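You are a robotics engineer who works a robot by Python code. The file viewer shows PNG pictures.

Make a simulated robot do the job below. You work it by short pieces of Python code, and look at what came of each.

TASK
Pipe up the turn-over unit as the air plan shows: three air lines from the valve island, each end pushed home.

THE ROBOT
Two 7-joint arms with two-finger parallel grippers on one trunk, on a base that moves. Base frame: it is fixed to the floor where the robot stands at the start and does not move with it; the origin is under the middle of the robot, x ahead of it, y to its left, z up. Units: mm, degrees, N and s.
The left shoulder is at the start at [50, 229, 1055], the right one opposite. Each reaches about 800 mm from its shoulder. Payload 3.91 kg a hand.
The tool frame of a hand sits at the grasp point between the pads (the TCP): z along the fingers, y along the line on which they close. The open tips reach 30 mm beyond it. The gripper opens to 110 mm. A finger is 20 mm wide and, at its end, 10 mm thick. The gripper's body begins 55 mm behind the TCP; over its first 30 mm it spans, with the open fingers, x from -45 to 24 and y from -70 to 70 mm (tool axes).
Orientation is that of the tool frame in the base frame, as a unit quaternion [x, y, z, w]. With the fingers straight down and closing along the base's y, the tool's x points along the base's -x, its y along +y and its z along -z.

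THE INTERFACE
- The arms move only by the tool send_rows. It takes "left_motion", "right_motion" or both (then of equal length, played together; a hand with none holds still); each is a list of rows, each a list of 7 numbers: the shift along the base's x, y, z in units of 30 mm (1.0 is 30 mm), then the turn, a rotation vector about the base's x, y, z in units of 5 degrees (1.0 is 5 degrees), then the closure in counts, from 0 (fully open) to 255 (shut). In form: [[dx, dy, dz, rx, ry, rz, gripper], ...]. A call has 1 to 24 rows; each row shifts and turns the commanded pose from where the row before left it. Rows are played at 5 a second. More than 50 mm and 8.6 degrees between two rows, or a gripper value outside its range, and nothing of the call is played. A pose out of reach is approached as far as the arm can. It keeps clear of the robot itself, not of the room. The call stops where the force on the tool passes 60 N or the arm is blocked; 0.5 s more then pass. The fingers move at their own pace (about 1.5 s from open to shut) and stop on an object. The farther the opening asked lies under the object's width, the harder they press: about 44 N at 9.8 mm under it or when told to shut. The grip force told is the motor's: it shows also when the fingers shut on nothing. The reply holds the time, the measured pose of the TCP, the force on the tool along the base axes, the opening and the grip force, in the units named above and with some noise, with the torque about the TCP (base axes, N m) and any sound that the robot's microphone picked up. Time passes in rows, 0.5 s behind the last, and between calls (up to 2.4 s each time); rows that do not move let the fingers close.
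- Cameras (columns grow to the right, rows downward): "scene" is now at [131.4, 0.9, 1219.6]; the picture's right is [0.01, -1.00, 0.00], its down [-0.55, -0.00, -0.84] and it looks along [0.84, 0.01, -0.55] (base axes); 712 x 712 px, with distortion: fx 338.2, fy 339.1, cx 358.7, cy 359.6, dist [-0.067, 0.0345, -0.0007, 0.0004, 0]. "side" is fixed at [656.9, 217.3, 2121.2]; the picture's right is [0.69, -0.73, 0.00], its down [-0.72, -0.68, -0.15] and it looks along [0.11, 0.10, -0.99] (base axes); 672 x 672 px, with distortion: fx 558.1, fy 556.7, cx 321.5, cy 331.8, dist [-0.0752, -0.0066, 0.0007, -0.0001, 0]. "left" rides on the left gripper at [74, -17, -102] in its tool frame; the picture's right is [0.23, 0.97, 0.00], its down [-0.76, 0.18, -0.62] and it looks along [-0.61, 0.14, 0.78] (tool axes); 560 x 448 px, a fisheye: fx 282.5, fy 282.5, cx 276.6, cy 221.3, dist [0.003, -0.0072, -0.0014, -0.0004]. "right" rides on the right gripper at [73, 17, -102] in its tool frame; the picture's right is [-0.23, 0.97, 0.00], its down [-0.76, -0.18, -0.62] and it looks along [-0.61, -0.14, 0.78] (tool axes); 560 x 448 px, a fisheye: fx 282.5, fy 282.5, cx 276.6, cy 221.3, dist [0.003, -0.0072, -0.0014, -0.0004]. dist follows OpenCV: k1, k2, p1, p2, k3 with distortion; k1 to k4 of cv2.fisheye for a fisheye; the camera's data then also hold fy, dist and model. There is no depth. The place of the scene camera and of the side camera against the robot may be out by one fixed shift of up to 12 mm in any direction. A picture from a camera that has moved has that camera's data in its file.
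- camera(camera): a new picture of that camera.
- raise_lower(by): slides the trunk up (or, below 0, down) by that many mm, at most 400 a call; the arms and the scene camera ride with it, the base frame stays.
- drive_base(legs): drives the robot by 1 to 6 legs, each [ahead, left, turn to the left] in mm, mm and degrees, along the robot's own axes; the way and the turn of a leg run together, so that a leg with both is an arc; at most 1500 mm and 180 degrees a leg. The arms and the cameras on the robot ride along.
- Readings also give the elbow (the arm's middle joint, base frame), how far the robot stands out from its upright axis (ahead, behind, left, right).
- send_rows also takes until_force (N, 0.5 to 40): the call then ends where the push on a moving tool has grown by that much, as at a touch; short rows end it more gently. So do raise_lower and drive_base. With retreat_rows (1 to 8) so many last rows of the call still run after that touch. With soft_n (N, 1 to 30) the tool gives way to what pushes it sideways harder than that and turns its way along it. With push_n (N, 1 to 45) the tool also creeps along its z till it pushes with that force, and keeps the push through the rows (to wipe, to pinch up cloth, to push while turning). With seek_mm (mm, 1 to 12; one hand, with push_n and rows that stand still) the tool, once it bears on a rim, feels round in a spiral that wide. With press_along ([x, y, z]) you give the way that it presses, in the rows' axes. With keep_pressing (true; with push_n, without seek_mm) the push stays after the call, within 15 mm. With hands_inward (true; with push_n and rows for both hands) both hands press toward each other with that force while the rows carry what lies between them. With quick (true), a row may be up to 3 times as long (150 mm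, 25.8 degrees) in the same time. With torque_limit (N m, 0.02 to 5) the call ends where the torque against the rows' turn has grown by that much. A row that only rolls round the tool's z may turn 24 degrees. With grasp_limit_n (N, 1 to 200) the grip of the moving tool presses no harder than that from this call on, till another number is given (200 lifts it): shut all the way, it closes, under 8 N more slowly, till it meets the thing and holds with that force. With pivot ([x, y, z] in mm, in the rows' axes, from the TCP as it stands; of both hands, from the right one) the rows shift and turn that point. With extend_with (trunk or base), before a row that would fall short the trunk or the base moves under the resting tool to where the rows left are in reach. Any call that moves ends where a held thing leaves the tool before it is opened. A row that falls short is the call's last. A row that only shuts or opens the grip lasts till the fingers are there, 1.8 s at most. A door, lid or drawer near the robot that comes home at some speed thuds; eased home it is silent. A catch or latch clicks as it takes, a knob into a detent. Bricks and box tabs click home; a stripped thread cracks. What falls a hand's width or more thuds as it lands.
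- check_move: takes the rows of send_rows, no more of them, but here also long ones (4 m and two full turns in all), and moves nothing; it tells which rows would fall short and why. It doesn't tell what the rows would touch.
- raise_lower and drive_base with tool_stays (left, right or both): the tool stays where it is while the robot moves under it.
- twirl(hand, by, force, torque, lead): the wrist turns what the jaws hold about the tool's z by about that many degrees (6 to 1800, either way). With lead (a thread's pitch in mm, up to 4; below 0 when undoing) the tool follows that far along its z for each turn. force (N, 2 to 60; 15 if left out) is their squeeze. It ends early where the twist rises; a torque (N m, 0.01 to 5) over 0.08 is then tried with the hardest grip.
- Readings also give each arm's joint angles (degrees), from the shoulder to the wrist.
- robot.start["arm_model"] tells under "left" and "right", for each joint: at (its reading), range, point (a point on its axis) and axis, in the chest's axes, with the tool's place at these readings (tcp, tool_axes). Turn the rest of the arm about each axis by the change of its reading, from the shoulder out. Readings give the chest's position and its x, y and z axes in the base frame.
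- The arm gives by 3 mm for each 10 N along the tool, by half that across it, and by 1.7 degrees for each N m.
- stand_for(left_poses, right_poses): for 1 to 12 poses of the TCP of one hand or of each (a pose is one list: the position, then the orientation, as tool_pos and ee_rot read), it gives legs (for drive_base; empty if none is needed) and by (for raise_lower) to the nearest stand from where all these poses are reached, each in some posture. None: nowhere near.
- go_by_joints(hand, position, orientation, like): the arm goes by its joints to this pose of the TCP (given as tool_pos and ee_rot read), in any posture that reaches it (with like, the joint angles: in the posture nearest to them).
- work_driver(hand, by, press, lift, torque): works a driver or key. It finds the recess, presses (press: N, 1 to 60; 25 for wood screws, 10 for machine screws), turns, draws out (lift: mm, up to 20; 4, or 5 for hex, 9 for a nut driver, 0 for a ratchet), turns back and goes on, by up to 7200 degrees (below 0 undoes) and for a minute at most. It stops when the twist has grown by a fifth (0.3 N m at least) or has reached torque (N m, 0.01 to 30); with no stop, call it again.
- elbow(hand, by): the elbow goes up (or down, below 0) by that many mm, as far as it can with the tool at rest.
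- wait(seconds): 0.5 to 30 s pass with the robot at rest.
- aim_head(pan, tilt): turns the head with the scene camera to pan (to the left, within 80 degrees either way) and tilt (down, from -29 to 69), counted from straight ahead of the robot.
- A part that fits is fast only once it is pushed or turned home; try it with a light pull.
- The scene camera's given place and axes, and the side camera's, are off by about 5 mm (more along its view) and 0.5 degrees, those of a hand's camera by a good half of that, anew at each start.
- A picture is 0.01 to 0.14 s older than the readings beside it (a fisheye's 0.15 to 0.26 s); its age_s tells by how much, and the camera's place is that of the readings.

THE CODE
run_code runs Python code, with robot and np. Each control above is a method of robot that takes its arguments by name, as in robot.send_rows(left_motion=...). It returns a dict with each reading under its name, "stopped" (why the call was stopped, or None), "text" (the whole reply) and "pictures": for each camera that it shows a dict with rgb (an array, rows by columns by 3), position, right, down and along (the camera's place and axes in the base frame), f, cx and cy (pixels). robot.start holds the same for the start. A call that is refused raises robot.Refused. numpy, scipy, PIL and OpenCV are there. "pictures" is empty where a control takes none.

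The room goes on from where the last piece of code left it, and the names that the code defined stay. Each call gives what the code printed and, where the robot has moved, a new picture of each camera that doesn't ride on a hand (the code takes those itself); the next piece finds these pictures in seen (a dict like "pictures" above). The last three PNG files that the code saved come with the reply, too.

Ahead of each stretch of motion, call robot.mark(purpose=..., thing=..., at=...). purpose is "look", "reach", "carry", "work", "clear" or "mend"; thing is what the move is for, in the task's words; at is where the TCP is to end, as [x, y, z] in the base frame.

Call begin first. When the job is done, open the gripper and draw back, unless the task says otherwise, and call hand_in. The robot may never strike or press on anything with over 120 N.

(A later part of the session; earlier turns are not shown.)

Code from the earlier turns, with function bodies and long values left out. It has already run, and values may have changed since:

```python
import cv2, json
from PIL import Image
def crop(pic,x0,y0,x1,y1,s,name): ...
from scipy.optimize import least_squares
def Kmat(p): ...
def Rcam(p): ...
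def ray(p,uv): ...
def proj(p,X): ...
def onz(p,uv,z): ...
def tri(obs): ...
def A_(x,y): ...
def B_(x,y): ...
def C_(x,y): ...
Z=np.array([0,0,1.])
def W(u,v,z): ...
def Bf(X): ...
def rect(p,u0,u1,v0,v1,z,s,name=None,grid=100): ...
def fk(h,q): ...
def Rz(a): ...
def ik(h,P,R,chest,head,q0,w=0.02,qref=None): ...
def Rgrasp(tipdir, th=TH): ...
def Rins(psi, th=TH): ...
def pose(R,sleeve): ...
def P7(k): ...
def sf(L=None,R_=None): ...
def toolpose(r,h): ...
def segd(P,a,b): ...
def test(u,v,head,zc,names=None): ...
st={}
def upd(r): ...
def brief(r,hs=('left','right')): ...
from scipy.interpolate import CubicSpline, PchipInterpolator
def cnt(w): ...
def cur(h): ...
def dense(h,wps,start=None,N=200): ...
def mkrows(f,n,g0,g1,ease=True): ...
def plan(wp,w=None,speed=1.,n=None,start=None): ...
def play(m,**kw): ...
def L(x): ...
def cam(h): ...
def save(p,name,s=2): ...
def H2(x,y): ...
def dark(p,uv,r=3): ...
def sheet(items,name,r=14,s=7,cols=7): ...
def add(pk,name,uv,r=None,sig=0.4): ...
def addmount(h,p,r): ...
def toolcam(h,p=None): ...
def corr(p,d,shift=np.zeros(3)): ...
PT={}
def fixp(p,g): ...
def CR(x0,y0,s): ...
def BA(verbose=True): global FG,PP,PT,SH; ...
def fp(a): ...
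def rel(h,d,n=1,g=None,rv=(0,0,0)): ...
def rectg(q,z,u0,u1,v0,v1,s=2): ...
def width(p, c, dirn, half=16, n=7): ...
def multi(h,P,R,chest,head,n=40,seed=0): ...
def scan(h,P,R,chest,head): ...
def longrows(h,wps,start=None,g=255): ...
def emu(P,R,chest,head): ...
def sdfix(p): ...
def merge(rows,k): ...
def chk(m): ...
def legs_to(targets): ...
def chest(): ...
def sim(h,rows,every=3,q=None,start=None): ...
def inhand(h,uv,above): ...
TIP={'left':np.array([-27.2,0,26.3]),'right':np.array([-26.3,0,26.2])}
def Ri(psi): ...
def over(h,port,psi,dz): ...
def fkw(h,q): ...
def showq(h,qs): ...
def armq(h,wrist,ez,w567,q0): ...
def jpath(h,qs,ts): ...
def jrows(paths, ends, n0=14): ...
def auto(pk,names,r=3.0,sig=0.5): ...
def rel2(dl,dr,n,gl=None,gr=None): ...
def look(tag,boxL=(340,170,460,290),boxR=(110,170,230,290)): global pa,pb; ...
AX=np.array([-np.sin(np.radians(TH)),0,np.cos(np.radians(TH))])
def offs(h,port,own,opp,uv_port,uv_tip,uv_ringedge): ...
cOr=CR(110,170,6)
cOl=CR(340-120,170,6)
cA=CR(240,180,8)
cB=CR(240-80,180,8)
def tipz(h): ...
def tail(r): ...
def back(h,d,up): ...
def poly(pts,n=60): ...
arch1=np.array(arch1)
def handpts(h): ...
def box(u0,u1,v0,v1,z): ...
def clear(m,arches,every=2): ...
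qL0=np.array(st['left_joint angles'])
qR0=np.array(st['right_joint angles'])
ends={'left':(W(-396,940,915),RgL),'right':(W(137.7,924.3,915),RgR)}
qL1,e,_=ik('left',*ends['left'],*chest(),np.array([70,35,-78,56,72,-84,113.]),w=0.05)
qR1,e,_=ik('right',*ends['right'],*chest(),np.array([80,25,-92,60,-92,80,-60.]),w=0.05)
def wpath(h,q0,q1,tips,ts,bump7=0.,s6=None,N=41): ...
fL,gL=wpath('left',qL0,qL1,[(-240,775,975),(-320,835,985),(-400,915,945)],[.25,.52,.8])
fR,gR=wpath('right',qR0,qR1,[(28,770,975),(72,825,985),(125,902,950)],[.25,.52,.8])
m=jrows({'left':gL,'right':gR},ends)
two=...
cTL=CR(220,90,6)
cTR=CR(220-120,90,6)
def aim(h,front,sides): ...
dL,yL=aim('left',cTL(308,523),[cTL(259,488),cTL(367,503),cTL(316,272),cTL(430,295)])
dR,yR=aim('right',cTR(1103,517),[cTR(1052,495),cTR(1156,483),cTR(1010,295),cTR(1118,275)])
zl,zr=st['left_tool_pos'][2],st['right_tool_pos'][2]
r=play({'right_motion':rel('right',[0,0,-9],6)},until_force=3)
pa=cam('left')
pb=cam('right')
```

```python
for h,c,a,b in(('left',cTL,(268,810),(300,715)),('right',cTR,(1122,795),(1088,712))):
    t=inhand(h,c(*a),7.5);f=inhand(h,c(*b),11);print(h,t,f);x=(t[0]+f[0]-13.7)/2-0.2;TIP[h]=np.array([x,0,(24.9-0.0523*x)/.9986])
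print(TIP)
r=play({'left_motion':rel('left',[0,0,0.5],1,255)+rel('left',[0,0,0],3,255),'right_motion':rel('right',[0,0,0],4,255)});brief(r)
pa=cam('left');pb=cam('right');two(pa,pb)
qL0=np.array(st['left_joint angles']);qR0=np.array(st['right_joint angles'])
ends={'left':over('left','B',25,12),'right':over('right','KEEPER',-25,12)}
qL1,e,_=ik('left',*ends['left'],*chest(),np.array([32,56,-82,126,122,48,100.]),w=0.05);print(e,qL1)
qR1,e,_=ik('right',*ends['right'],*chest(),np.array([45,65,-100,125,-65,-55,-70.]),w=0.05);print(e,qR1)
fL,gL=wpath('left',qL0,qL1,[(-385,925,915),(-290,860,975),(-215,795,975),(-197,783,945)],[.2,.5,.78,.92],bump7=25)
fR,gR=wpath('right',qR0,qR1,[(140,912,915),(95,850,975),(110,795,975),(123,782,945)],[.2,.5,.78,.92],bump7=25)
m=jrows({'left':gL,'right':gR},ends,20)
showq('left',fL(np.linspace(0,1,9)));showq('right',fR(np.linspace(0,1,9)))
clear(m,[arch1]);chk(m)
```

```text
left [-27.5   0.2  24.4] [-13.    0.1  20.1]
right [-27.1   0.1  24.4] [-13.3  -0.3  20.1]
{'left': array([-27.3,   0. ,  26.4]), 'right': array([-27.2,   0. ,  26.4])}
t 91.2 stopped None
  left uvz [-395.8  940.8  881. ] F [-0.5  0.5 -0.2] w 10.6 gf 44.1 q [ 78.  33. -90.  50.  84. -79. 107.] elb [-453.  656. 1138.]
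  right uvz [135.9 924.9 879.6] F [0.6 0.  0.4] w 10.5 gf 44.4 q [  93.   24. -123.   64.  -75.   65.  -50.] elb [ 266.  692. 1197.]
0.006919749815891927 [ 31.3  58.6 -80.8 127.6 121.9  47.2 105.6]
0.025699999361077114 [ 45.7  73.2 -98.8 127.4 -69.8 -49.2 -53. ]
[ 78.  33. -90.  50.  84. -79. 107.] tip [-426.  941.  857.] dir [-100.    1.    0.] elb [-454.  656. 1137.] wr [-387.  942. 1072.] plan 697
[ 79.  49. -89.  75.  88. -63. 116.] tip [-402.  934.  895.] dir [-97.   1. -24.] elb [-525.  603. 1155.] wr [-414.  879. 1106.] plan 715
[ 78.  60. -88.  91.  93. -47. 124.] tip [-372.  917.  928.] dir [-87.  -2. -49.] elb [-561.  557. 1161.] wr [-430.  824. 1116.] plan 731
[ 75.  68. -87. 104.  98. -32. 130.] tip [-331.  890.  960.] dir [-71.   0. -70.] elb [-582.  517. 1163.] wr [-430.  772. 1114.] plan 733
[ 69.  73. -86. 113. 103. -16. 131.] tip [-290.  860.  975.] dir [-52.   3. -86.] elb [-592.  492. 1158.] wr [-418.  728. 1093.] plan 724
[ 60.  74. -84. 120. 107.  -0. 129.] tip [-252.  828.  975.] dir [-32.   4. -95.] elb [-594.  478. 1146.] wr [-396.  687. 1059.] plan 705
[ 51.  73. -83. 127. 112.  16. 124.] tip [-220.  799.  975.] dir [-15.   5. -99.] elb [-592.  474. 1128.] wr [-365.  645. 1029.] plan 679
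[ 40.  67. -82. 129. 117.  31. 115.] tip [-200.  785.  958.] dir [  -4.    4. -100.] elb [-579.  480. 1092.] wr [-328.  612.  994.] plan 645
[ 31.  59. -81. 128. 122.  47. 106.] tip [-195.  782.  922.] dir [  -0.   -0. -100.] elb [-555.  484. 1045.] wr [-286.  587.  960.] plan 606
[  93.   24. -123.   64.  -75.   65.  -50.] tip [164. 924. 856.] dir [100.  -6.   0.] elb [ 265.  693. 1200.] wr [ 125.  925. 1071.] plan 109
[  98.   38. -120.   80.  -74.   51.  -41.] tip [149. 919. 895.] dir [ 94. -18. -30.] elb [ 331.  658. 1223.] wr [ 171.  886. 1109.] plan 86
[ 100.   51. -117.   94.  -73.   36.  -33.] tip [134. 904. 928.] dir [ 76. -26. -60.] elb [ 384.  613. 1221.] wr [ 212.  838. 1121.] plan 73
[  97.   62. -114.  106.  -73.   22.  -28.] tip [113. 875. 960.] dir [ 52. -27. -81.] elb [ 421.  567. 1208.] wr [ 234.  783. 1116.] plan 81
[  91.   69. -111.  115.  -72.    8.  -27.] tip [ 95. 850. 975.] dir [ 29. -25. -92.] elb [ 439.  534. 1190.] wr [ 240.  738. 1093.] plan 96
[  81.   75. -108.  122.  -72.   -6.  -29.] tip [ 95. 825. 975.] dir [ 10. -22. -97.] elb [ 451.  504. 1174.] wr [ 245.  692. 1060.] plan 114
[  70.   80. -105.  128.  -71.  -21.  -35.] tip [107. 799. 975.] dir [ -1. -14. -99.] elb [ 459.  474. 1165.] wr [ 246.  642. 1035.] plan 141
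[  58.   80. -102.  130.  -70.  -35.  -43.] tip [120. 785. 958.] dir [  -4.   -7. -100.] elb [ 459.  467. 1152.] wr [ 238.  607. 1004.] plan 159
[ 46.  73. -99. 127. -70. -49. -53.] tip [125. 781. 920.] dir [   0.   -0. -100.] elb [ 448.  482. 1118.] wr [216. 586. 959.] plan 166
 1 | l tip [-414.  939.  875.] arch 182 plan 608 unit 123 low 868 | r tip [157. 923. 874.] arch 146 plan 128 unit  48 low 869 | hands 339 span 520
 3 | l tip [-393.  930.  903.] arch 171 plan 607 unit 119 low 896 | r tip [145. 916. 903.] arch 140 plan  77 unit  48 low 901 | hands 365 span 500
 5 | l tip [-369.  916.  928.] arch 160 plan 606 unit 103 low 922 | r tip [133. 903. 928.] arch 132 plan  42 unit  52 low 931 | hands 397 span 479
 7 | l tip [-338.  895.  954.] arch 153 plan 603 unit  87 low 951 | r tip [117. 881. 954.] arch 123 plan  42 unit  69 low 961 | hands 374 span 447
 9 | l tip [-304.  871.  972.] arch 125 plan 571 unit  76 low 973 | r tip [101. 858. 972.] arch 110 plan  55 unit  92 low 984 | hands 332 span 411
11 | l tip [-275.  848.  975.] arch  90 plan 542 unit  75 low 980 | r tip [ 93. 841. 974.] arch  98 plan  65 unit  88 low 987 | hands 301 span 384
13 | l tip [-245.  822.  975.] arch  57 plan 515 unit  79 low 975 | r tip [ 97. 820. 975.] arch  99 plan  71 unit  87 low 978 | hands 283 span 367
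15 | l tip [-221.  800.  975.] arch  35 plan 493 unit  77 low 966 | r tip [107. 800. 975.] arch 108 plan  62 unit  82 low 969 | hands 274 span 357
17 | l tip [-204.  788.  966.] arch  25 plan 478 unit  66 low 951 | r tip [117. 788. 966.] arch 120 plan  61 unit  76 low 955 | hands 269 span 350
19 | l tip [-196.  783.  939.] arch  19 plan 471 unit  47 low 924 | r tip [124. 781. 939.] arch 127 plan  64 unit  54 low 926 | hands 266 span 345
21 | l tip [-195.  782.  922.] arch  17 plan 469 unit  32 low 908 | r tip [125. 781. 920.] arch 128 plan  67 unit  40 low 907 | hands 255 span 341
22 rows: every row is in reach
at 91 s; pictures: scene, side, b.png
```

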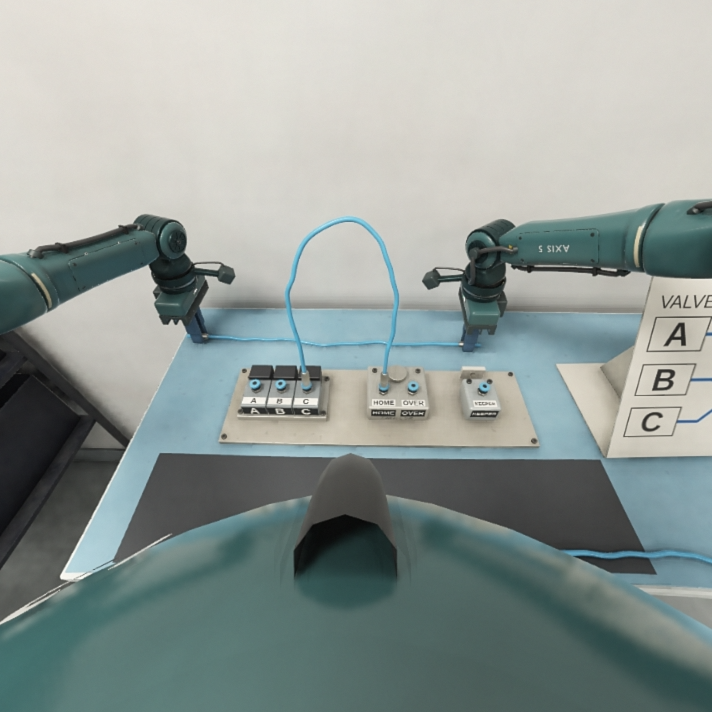

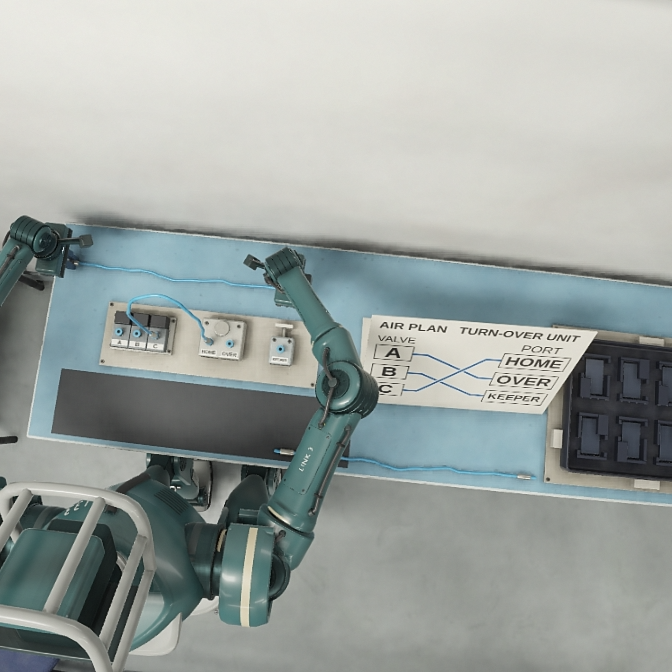

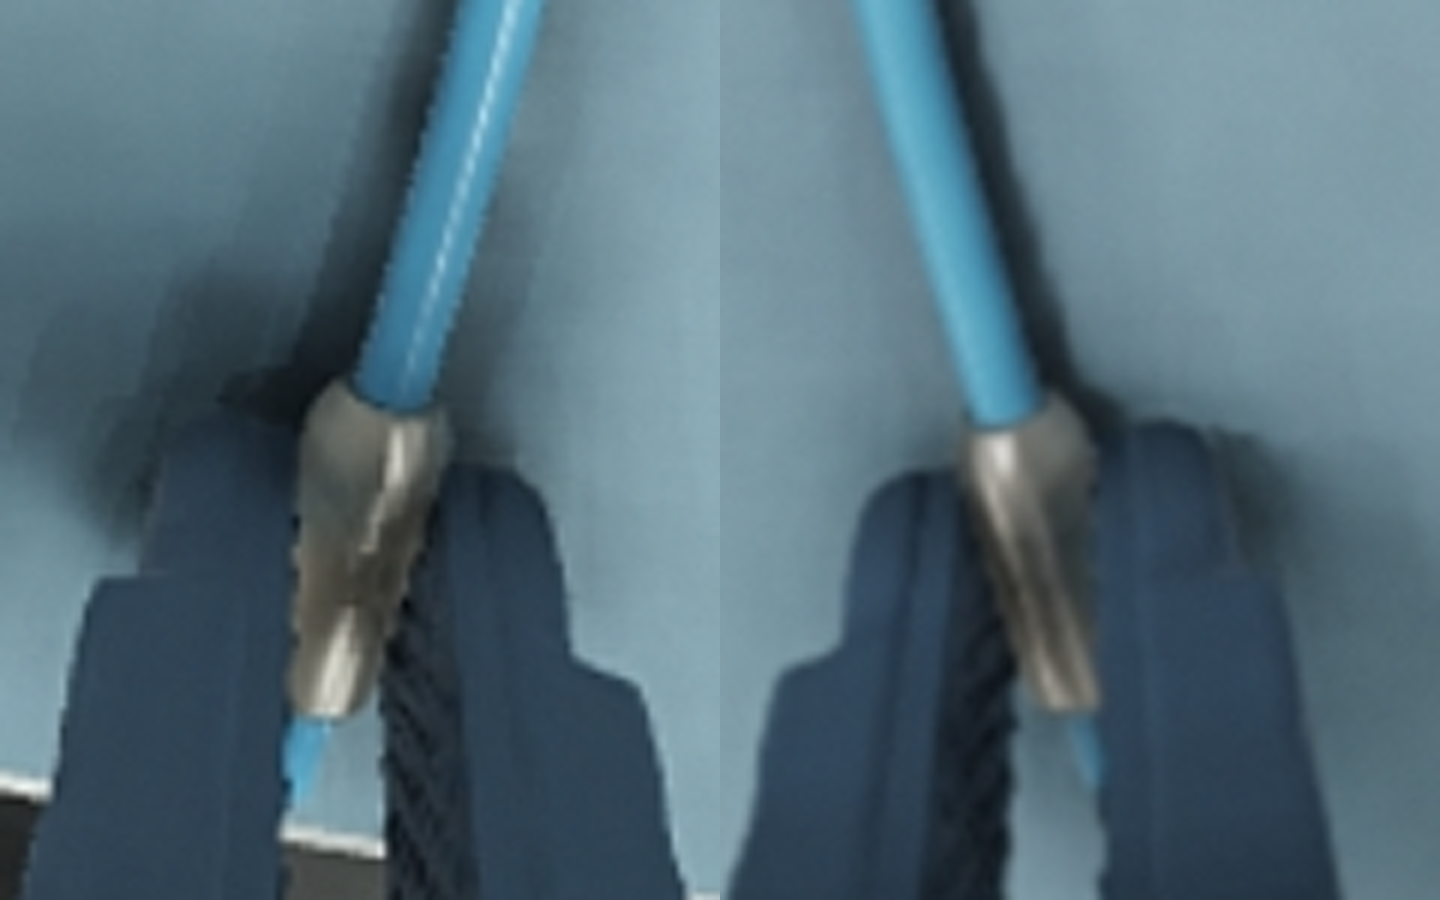

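```python
TIP['left'][2]+=0.5
ends={'left':over('left','B',25,12),'right':over('right','KEEPER',-25,12)}
fR,gR=wpath('right',qR0,qR1,[(118,914,915),(75,850,975),(103,795,975),(122,782,945)],[.2,.5,.78,.92],bump7=25)
m=jrows({'left':gL,'right':gR},ends,24)
clear(m,[arch1],3)
if chk(m):
    robot.mark(purpose='carry',thing='second air line, to valve B and port KEEPER',at=L(ends['left'][0]))
    r=play(m);brief(r);print(r['text'].split('head pan')[1])
    def boxat(h,port):
        o='right' if h=='left' else 'left';uv=proj(fixp(cam(o),o),PT[port]);x,y=int(uv[0]),int(uv[1]);return (x-30,y-35,x+30,y+25)
    def look(tag,pl,pr):
        global pa,pb,cOr,cOl
        pa=cam('left');pb=cam('right');addmount('left',pa,st);addmount('right',pb,st)
        bR=boxat('left',pl);bL=boxat('right',pr)
        def cr(p,b,s): return cv2.resize(p['rgb'][b[1]:b[3],b[0]:b[2]],None,fx=s,fy=s,interpolation=cv2.INTER_CUBIC)
        Image.fromarray(np.hstack([cr(pb,bR,12),cr(pa,bL,12)])).save('b.png')
        Image.fromarray(np.hstack([cr(pa,(240,180,320,270),8),cr(pb,(240,180,320,270),8)])).save('a.png')
        cOr=CR(bR[0],bR[1],12);cOl=CR(bL[0]-60,bL[1],12)
    look('S','B','KEEPER');print(tipz('left'),tipz('right'))
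```

```text
2 | l tip [-406.  936.  886.] arch 176 plan 609 unit 122 low 879 | r tip [138. 923. 886.] arch 134 plan 121 unit  50 low 882 | hands 333 span 498
 5 | l tip [-375.  920.  922.] arch 163 plan 606 unit 108 low 916 | r tip [114. 908. 922.] arch 115 plan  70 unit  51 low 923 | hands 366 span 462
 8 | l tip [-333.  892.  957.] arch 152 plan 602 unit  85 low 955 | r tip [ 92. 876. 957.] arch 103 plan  53 unit  79 low 965 | hands 346 span 419
11 | l tip [-289.  860.  974.] arch 107 plan 556 unit  74 low 977 | r tip [ 75. 850. 974.] arch  85 plan  67 unit  90 low 987 | hands 295 span 376
14 | l tip [-249.  826.  975.] arch  61 plan 518 unit  78 low 977 | r tip [ 81. 823. 974.] arch  84 plan  81 unit  81 low 979 | hands 271 span 355
17 | l tip [-216.  797.  975.] arch  32 plan 489 unit  77 low 964 | r tip [101. 796. 975.] arch 104 plan  68 unit  78 low 967 | hands 265 span 348
20 | l tip [-198.  784.  950.] arch  21 plan 472 unit  52 low 935 | r tip [121. 783. 950.] arch 124 plan  63 unit  63 low 938 | hands 266 span 346
23 | l tip [-195.  782.  922.] arch  17 plan 470 unit  32 low 908 | r tip [125. 781. 920.] arch 128 plan  67 unit  40 low 907 | hands 256 span 341
24 rows: every row is in reach
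t 96.5 stopped None
  left uvz [-207.4  759.7  950.3] F [0.1 0.  0.1] w 10.6 gf 44.0 q [ 44.  59. -95. 127. 121.  52. 111.] elb [-558.  510. 1065.]
  right uvz [134.  758.8 951.1] F [-0.1  0.2 -0.1] w 10.5 gf 44.0 q [  68.   70. -123.  128.  -67.  -56.  -50.] elb [ 443.  513. 1140.]
, tilt: [0.1, 48.0]
stops so far: 1
[-196.6  782.6  921.6] [123.5 781.2 922.4]
at 96 s; pictures: scene, side, b.png, a.png
```

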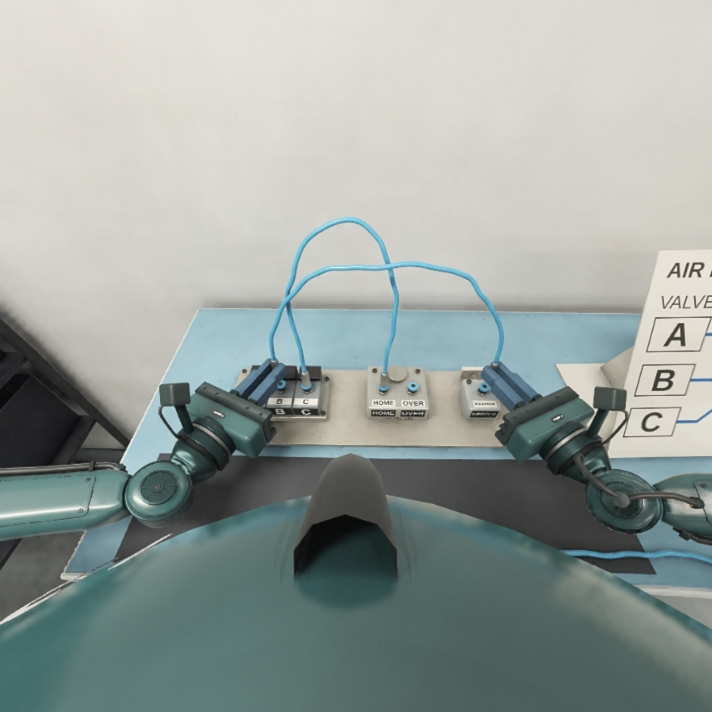

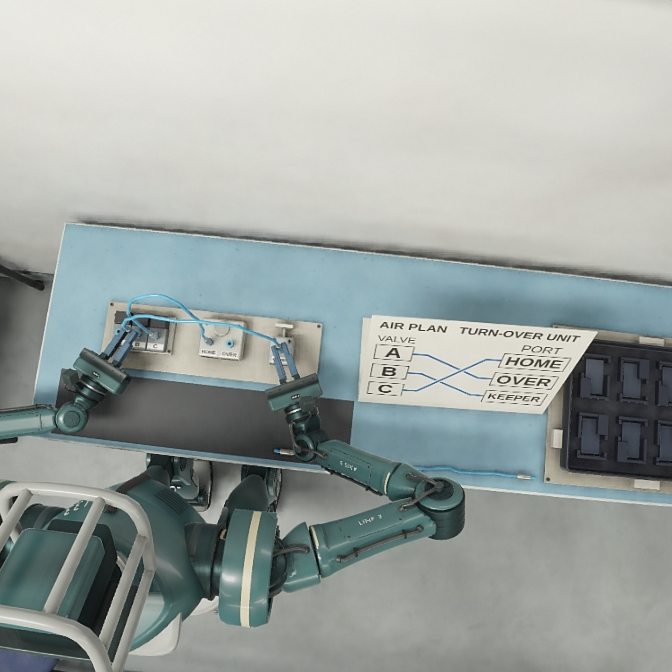

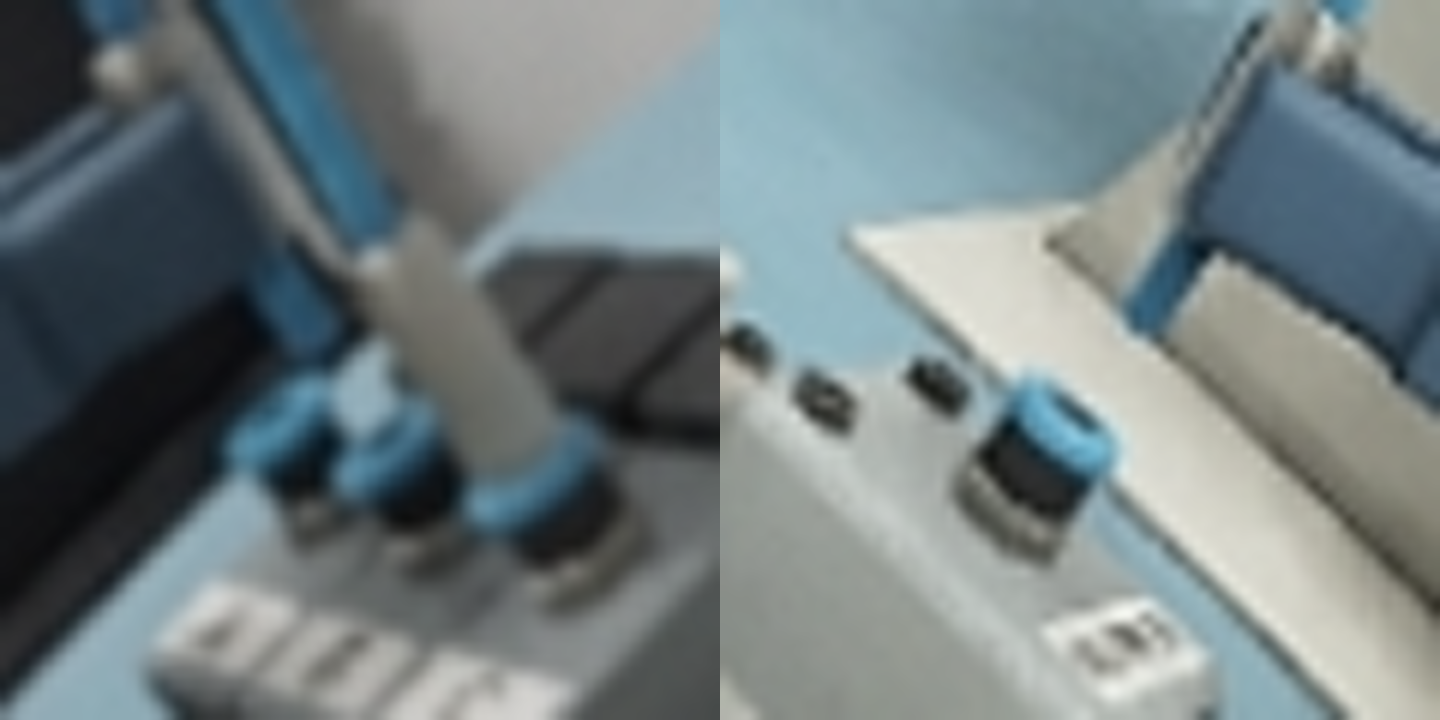

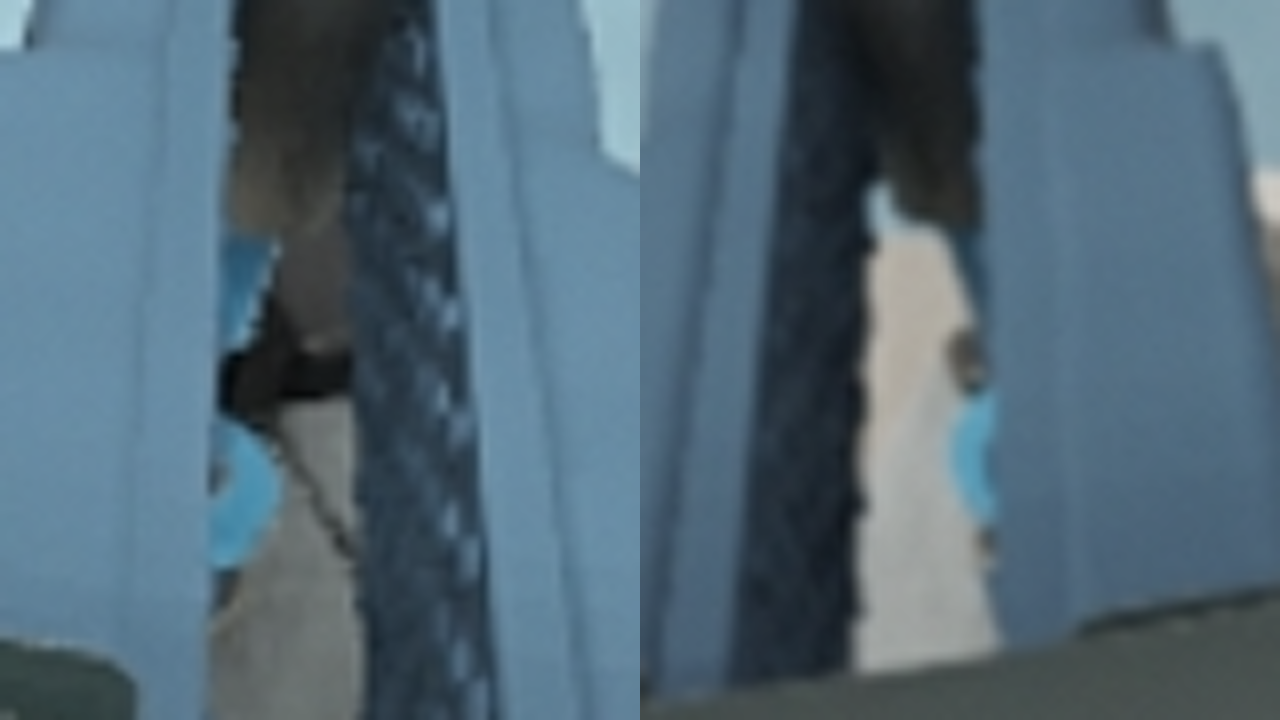

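```python
oL,gl=offs('left','B',pa,pb,cOr(384,443),cOr(316,345),cA(281,492))
oR,gr=offs('right','KEEPER',pb,pa,cOl(1070,410),cOl(1143,325),cB(951,455))
print(Bf(PT['B'])-tipz('left'),Bf(PT['KEEPER'])-tipz('right'))
for h in('left','right'): print(Bf(cur(h)[1]@AX)*100)
```

```text
left B e1 -0.11 e2 1.53 gap 14.8 move by (u,v) [ 1.6 -0.3]
right KEEPER e1 1.51 e2 -0.18 gap 13.7 move by (u,v) [-0.7  1.4]
[  1.3  -0.7 -12. ] [  1.2  -0.4 -14.3]
[  -0.   -0. -100.]
[  -0.1   -0.6 -100. ]
at 96 s; pictures: none, as the robot has not moved
```

```python
robot.mark(purpose='work',thing='second air line, end into valve B',at=L(cur('left')[0]-Z*26))
r=play(rel2((1.5,-.4,-10),(-.5,1.0,-10.5),2));brief(r)
look('S2','B','KEEPER');print(tipz('left'),tipz('right'))
```

```text
t 97.4 stopped None
  left uvz [-206.3  759.3  939.6] F [-0.1  0.8  0.3] w 10.6 gf 43.7 q [ 43.  58. -95. 125. 119.  52. 113.] elb [-553.  508. 1065.]
  right uvz [134.5 759.8 939.7] F [-0.6 -0.5  0. ] w 10.5 gf 43.7 q [  66.   69. -123.  126.  -68.  -57.  -49.] elb [ 444.  515. 1137.]
[-195.4  782.4  911.1] [124.  782.3 911. ]
at 97 s; pictures: scene, side, b.png, a.png
```

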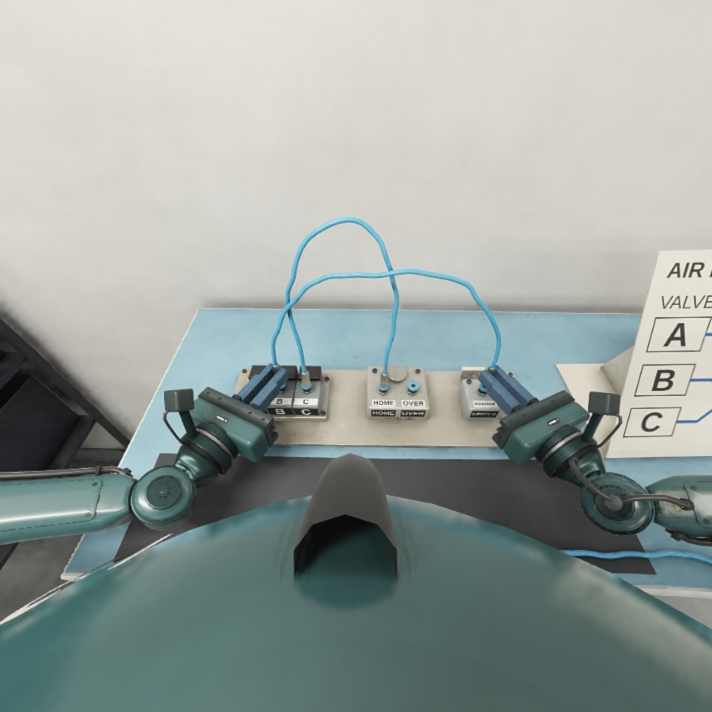

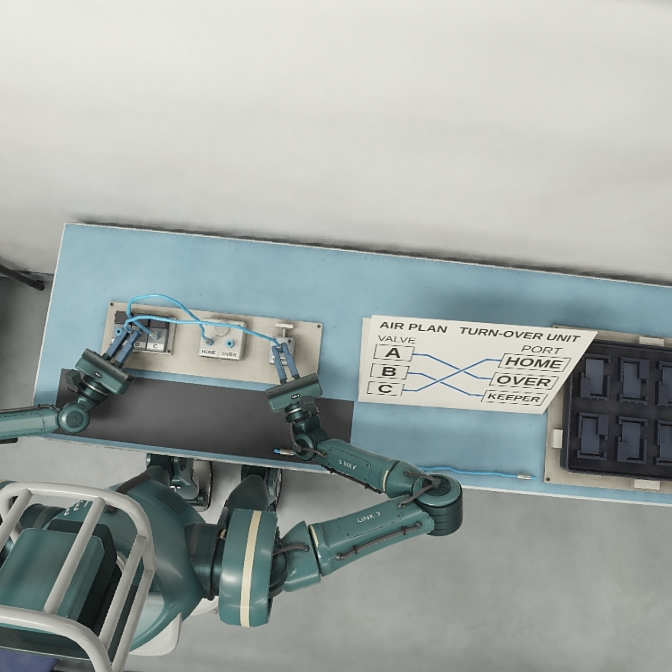

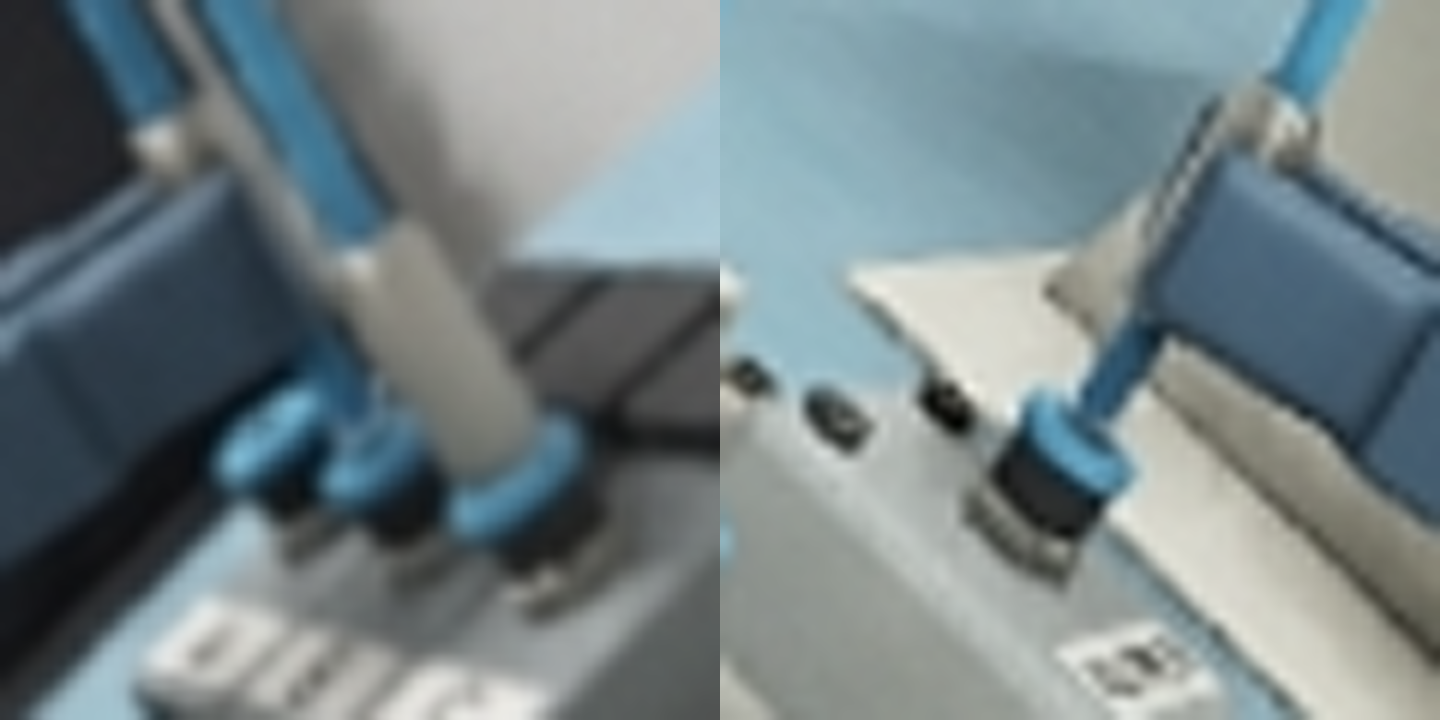

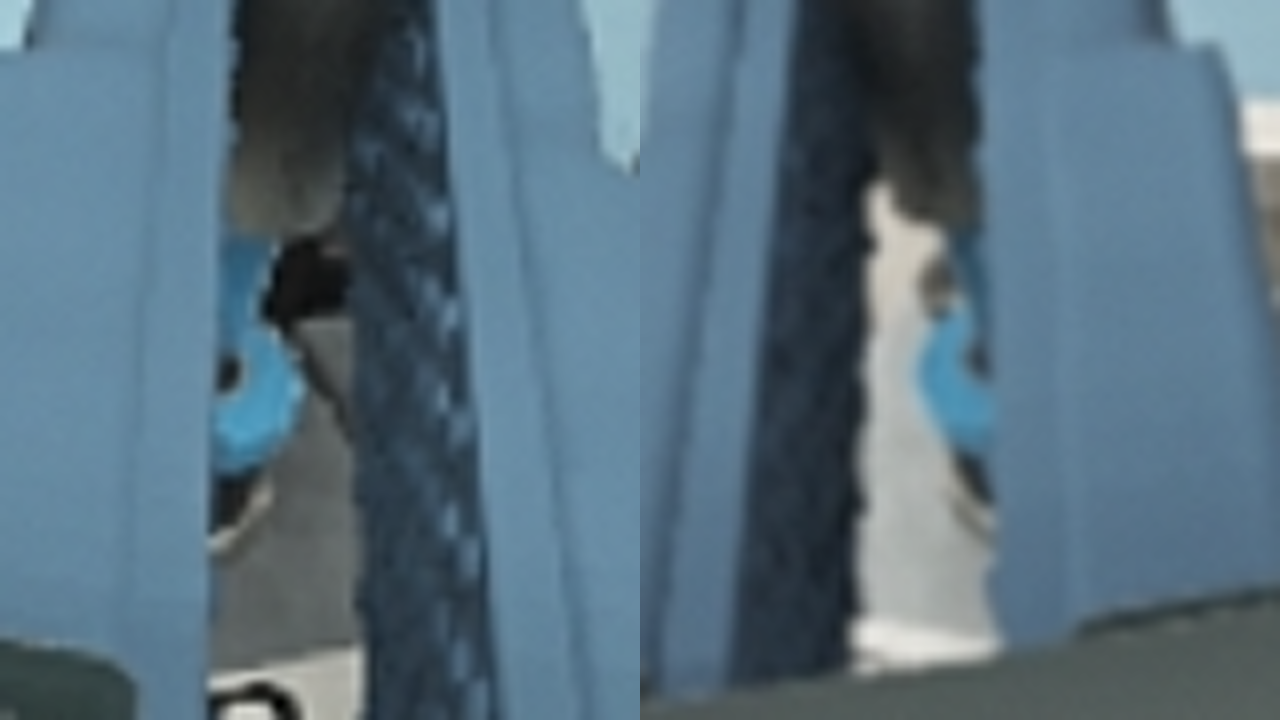

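```python
def press(h,thing):
    robot.mark(purpose='work',thing=thing,at=L(cur(h)[0]-Z*15.5))
    r=play({h+'_motion':rel(h,[0,0,0],9)},push_n=20,press_along=[0,0,-1]);brief(r,[h]);print(r['text'].split('head pan')[1]);print(tipz(h));return r
r=press('left','second air line, end into valve B')
if 'snap' in r['text']:
    r=press('right','second air line, end into port KEEPER');brief(r)
look('S3','B','KEEPER')
```

```text
t 99.3 stopped None
  left uvz [-207.2  760.2  921.7] F [-5.3 -4.1 18. ] w 10.7 gf 44.1 q [ 40.  57. -95. 121. 114.  53. 116.] elb [-549.  508. 1052.]
, tilt: [0.1, 48.0]
heard: snap
stops so far: 1
[-196.2  784.   893.8]
t 101.4 stopped None
  right uvz [133.8 757.7 924.5] F [ 3.7 -4.6 20.4] w 10.5 gf 43.9 q [  63.   66. -123.  122.  -72.  -60.  -47.] elb [ 434.  528. 1122.]
, tilt: [0.1, 48.0]
heard: snap
stops so far: 1
[123.3 781.1 896.6]
t 101.4 stopped None
  left uvz [-207.2  760.2  921.6] F [-2.4 -0.8 16.7] w 10.6 gf 43.8 q [ 40.  56. -95. 121. 114.  53. 116.] elb [-549.  508. 1052.]
  right uvz [133.8 757.7 924.5] F [ 3.7 -4.6 20.4] w 10.5 gf 43.9 q [  63.   66. -123.  122.  -72.  -60.  -47.] elb [ 434.  528. 1122.]
at 101 s; pictures: scene, side, b.png, a.png
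```

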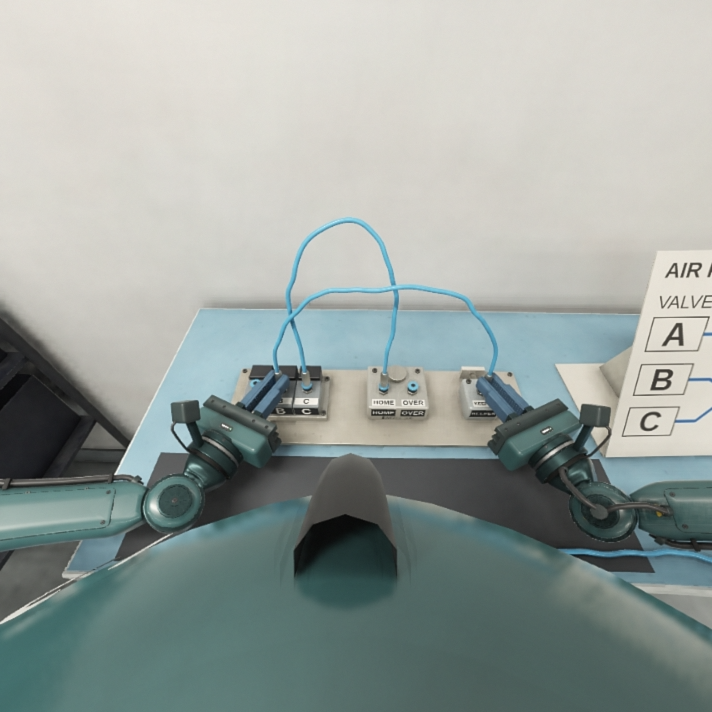

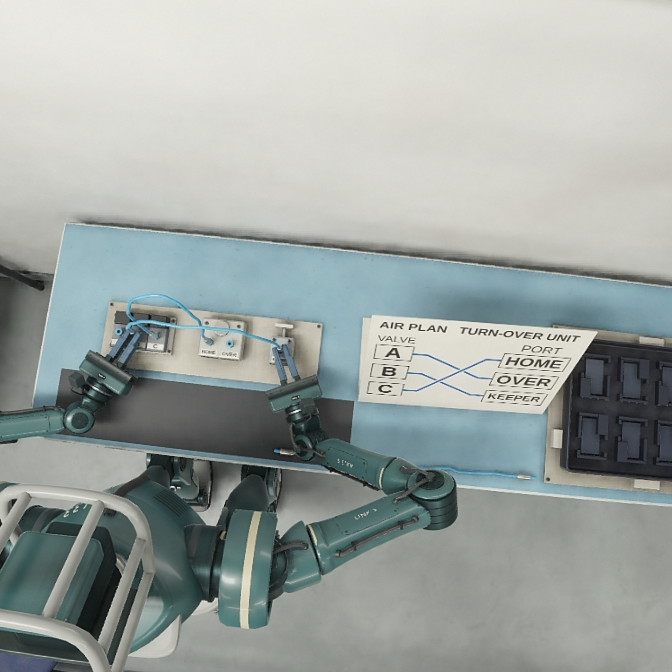

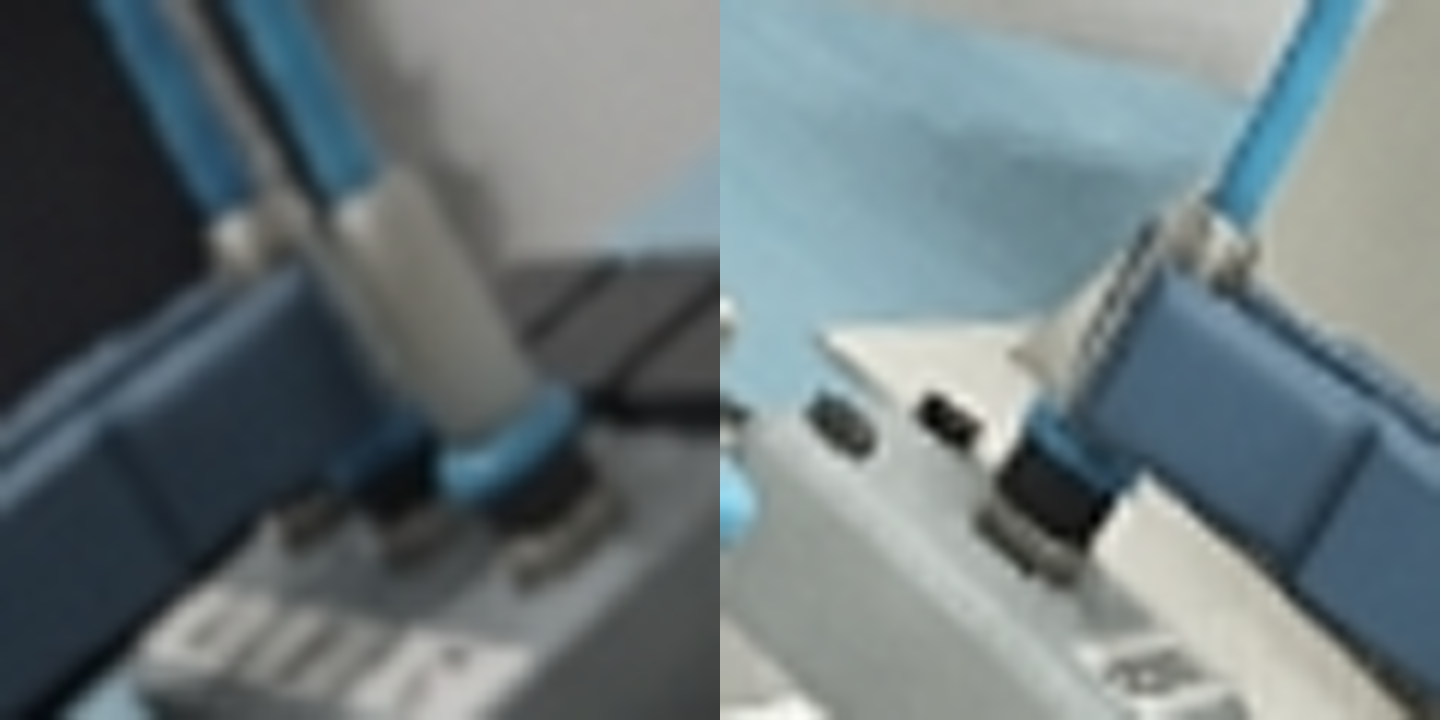

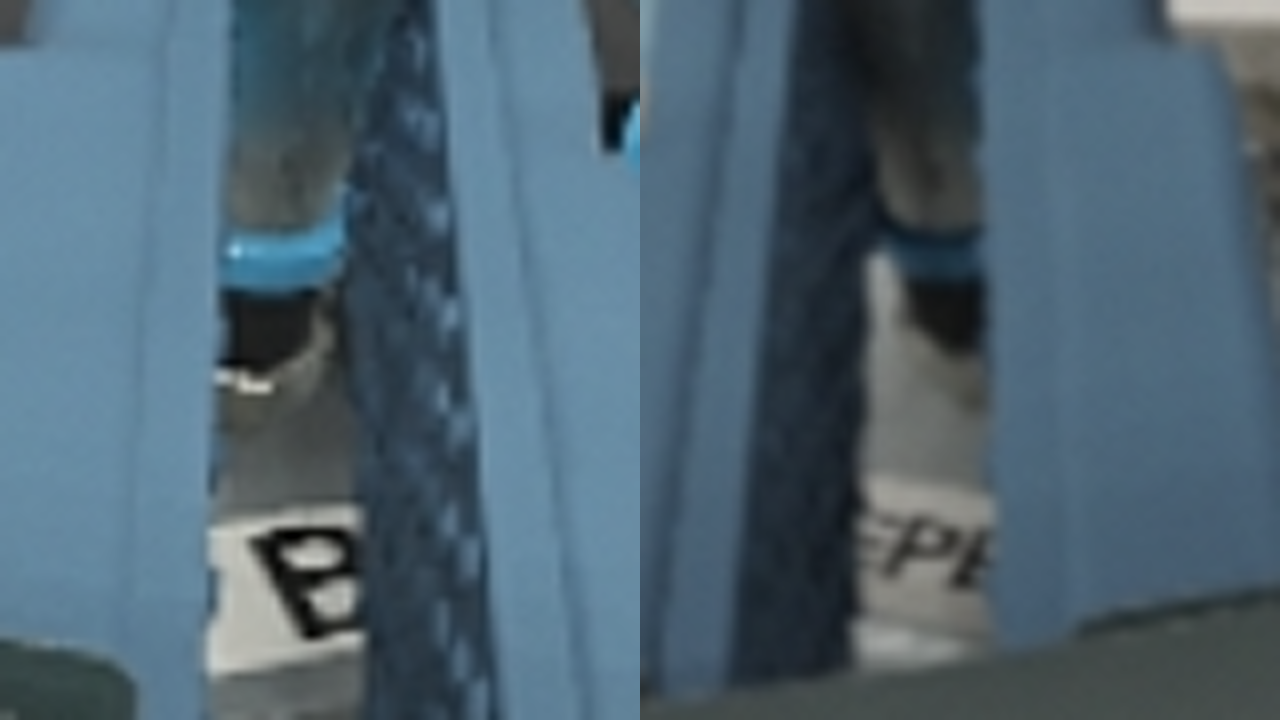

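```python
def pulltest():
    fl,fr=Bf(st['left_force'])[2],Bf(st['right_force'])[2];z0=[tipz(h)[2] for h in('left','right')]
    m=rel2((-.7,-.4,(fl+8)*.56),(.7,-.6,(fr+8)*.56),5);m={a:b+rel(a.split('_')[0],[0,0,0],2) for a,b in m.items()}
    r=play(m);brief(r);print(r['text'].split('head pan')[1]);print('rise',[round(tipz(h)[2]-z,1) for h,z in zip(('left','right'),z0)]);return r
robot.mark(purpose='work',thing='second air line, light pull on both ends',at=L(cur('left')[0]))
r=pulltest();look('S4','B','KEEPER')
```

```text
t 102.9 stopped None
  left uvz [-207.1  760.5  923. ] F [ 1.3 -1.5 -9. ] w 10.6 gf 43.9 q [ 41.  58. -95. 123. 117.  52. 114.] elb [-556.  508. 1054.]
  right uvz [133.9 759.6 926.8] F [-1.7  2.8 -9.4] w 10.5 gf 44.1 q [  64.   68. -122.  124.  -69.  -58.  -49.] elb [ 441.  519. 1130.]
, tilt: [0.1, 48.0]
stops so far: 1
rise [np.float64(0.4), np.float64(1.2)]
at 103 s; pictures: scene, side, b.png, a.png
```

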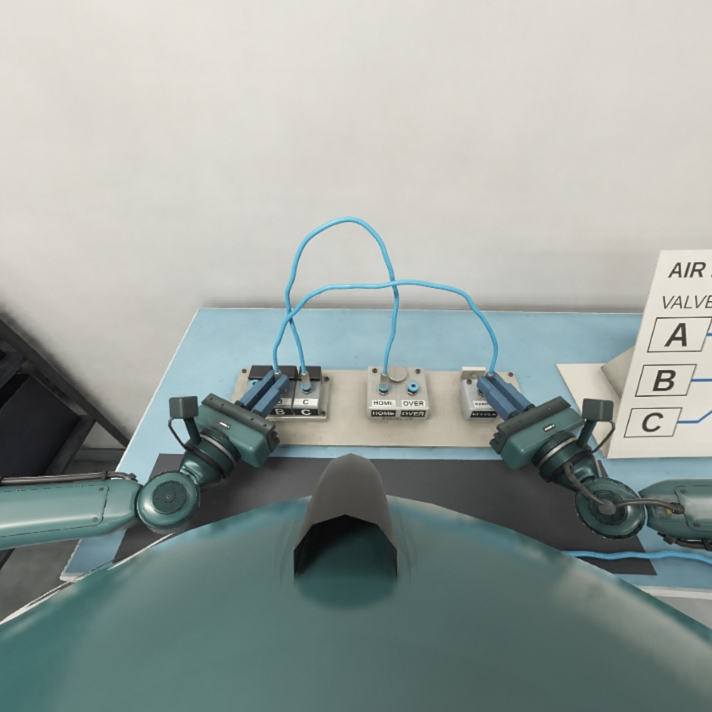

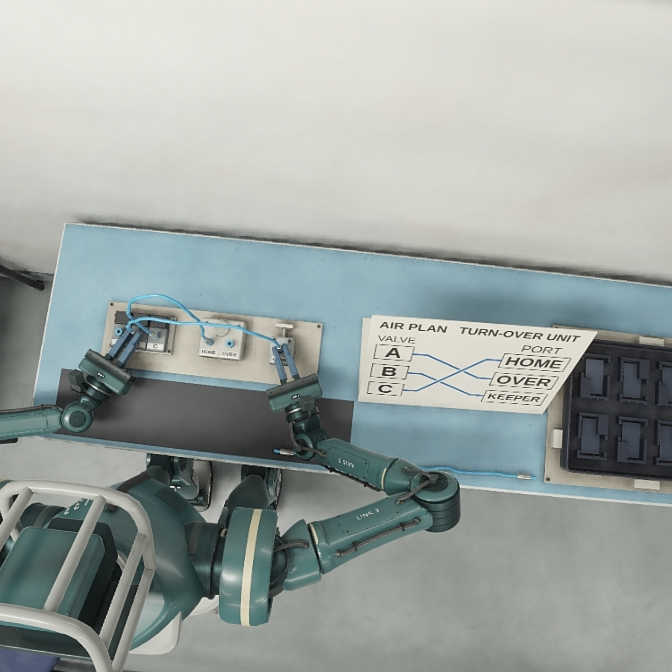

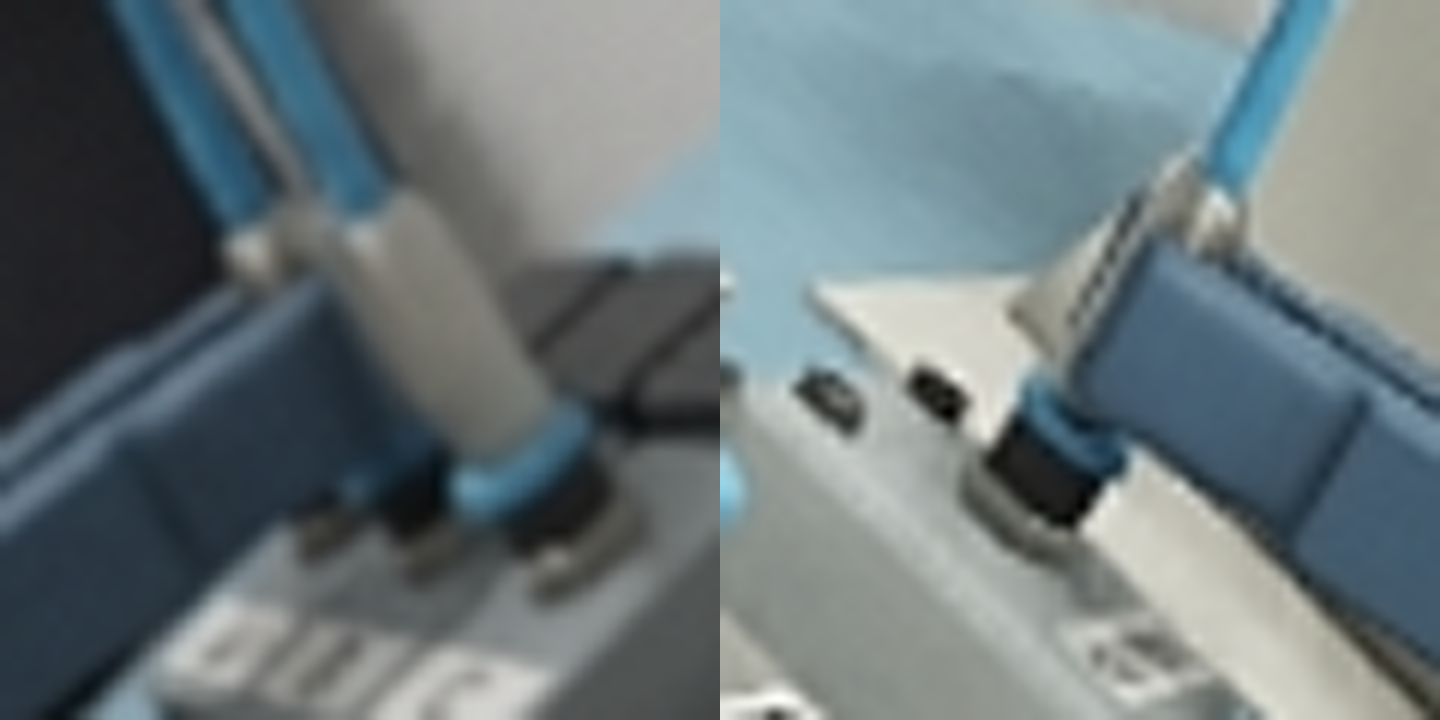

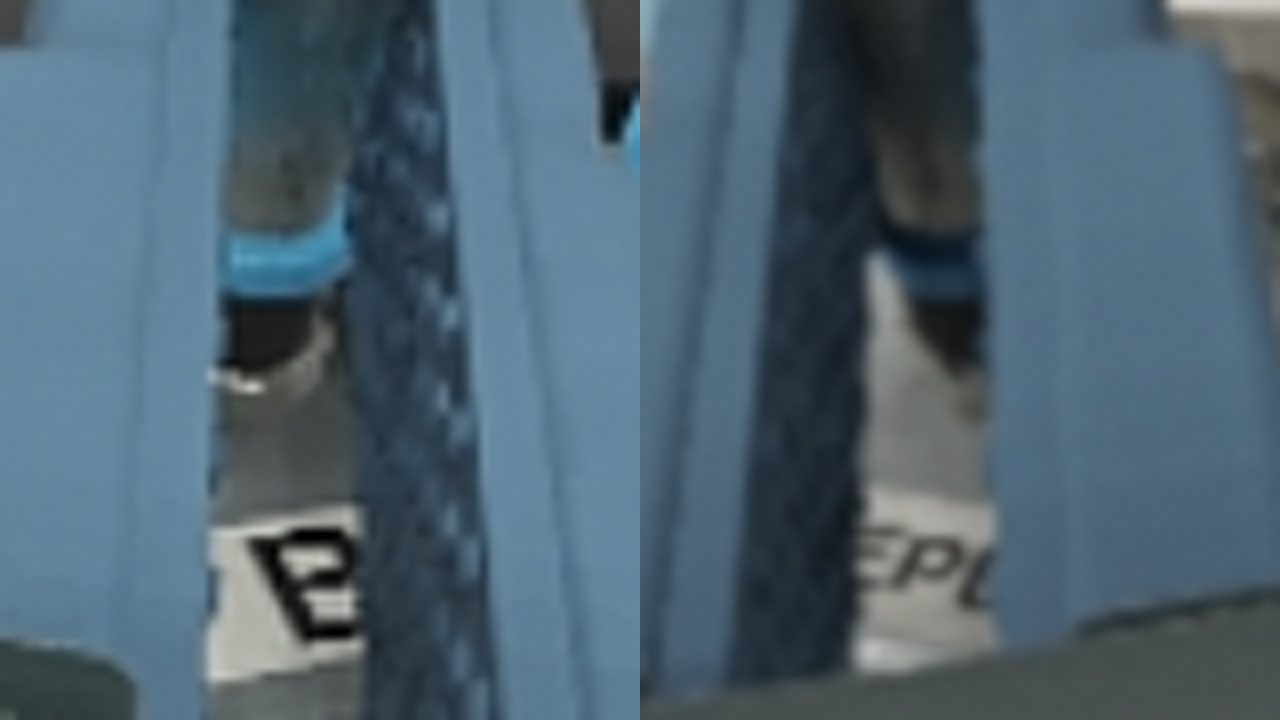

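```python
m=rel2((.4,0,-11.5),(-.4,.4,-14.5),4);m={a:b+rel(a.split('_')[0],[0,0,0],1) for a,b in m.items()}
r=play(m);brief(r);print(r['text'].split('head pan')[1]);print(tipz('left'),tipz('right'));look('S5','B','KEEPER')
```

```text
t 104.0 stopped None
  left uvz [-206.3  760.5  922.9] F [-2.8 -1.7  9. ] w 10.6 gf 43.9 q [ 40.  56. -94. 121. 114.  53. 116.] elb [-548.  506. 1051.]
  right uvz [134.2 758.5 924.1] F [ 2.3 -4.5 15.3] w 10.5 gf 44.2 q [  63.   66. -122.  122.  -72.  -60.  -47.] elb [ 437.  526. 1122.]
, tilt: [0.1, 48.0]
stops so far: 1
[-195.4  784.2  895. ] [123.6 781.7 896. ]
at 104 s; pictures: scene, side, b.png, a.png
```

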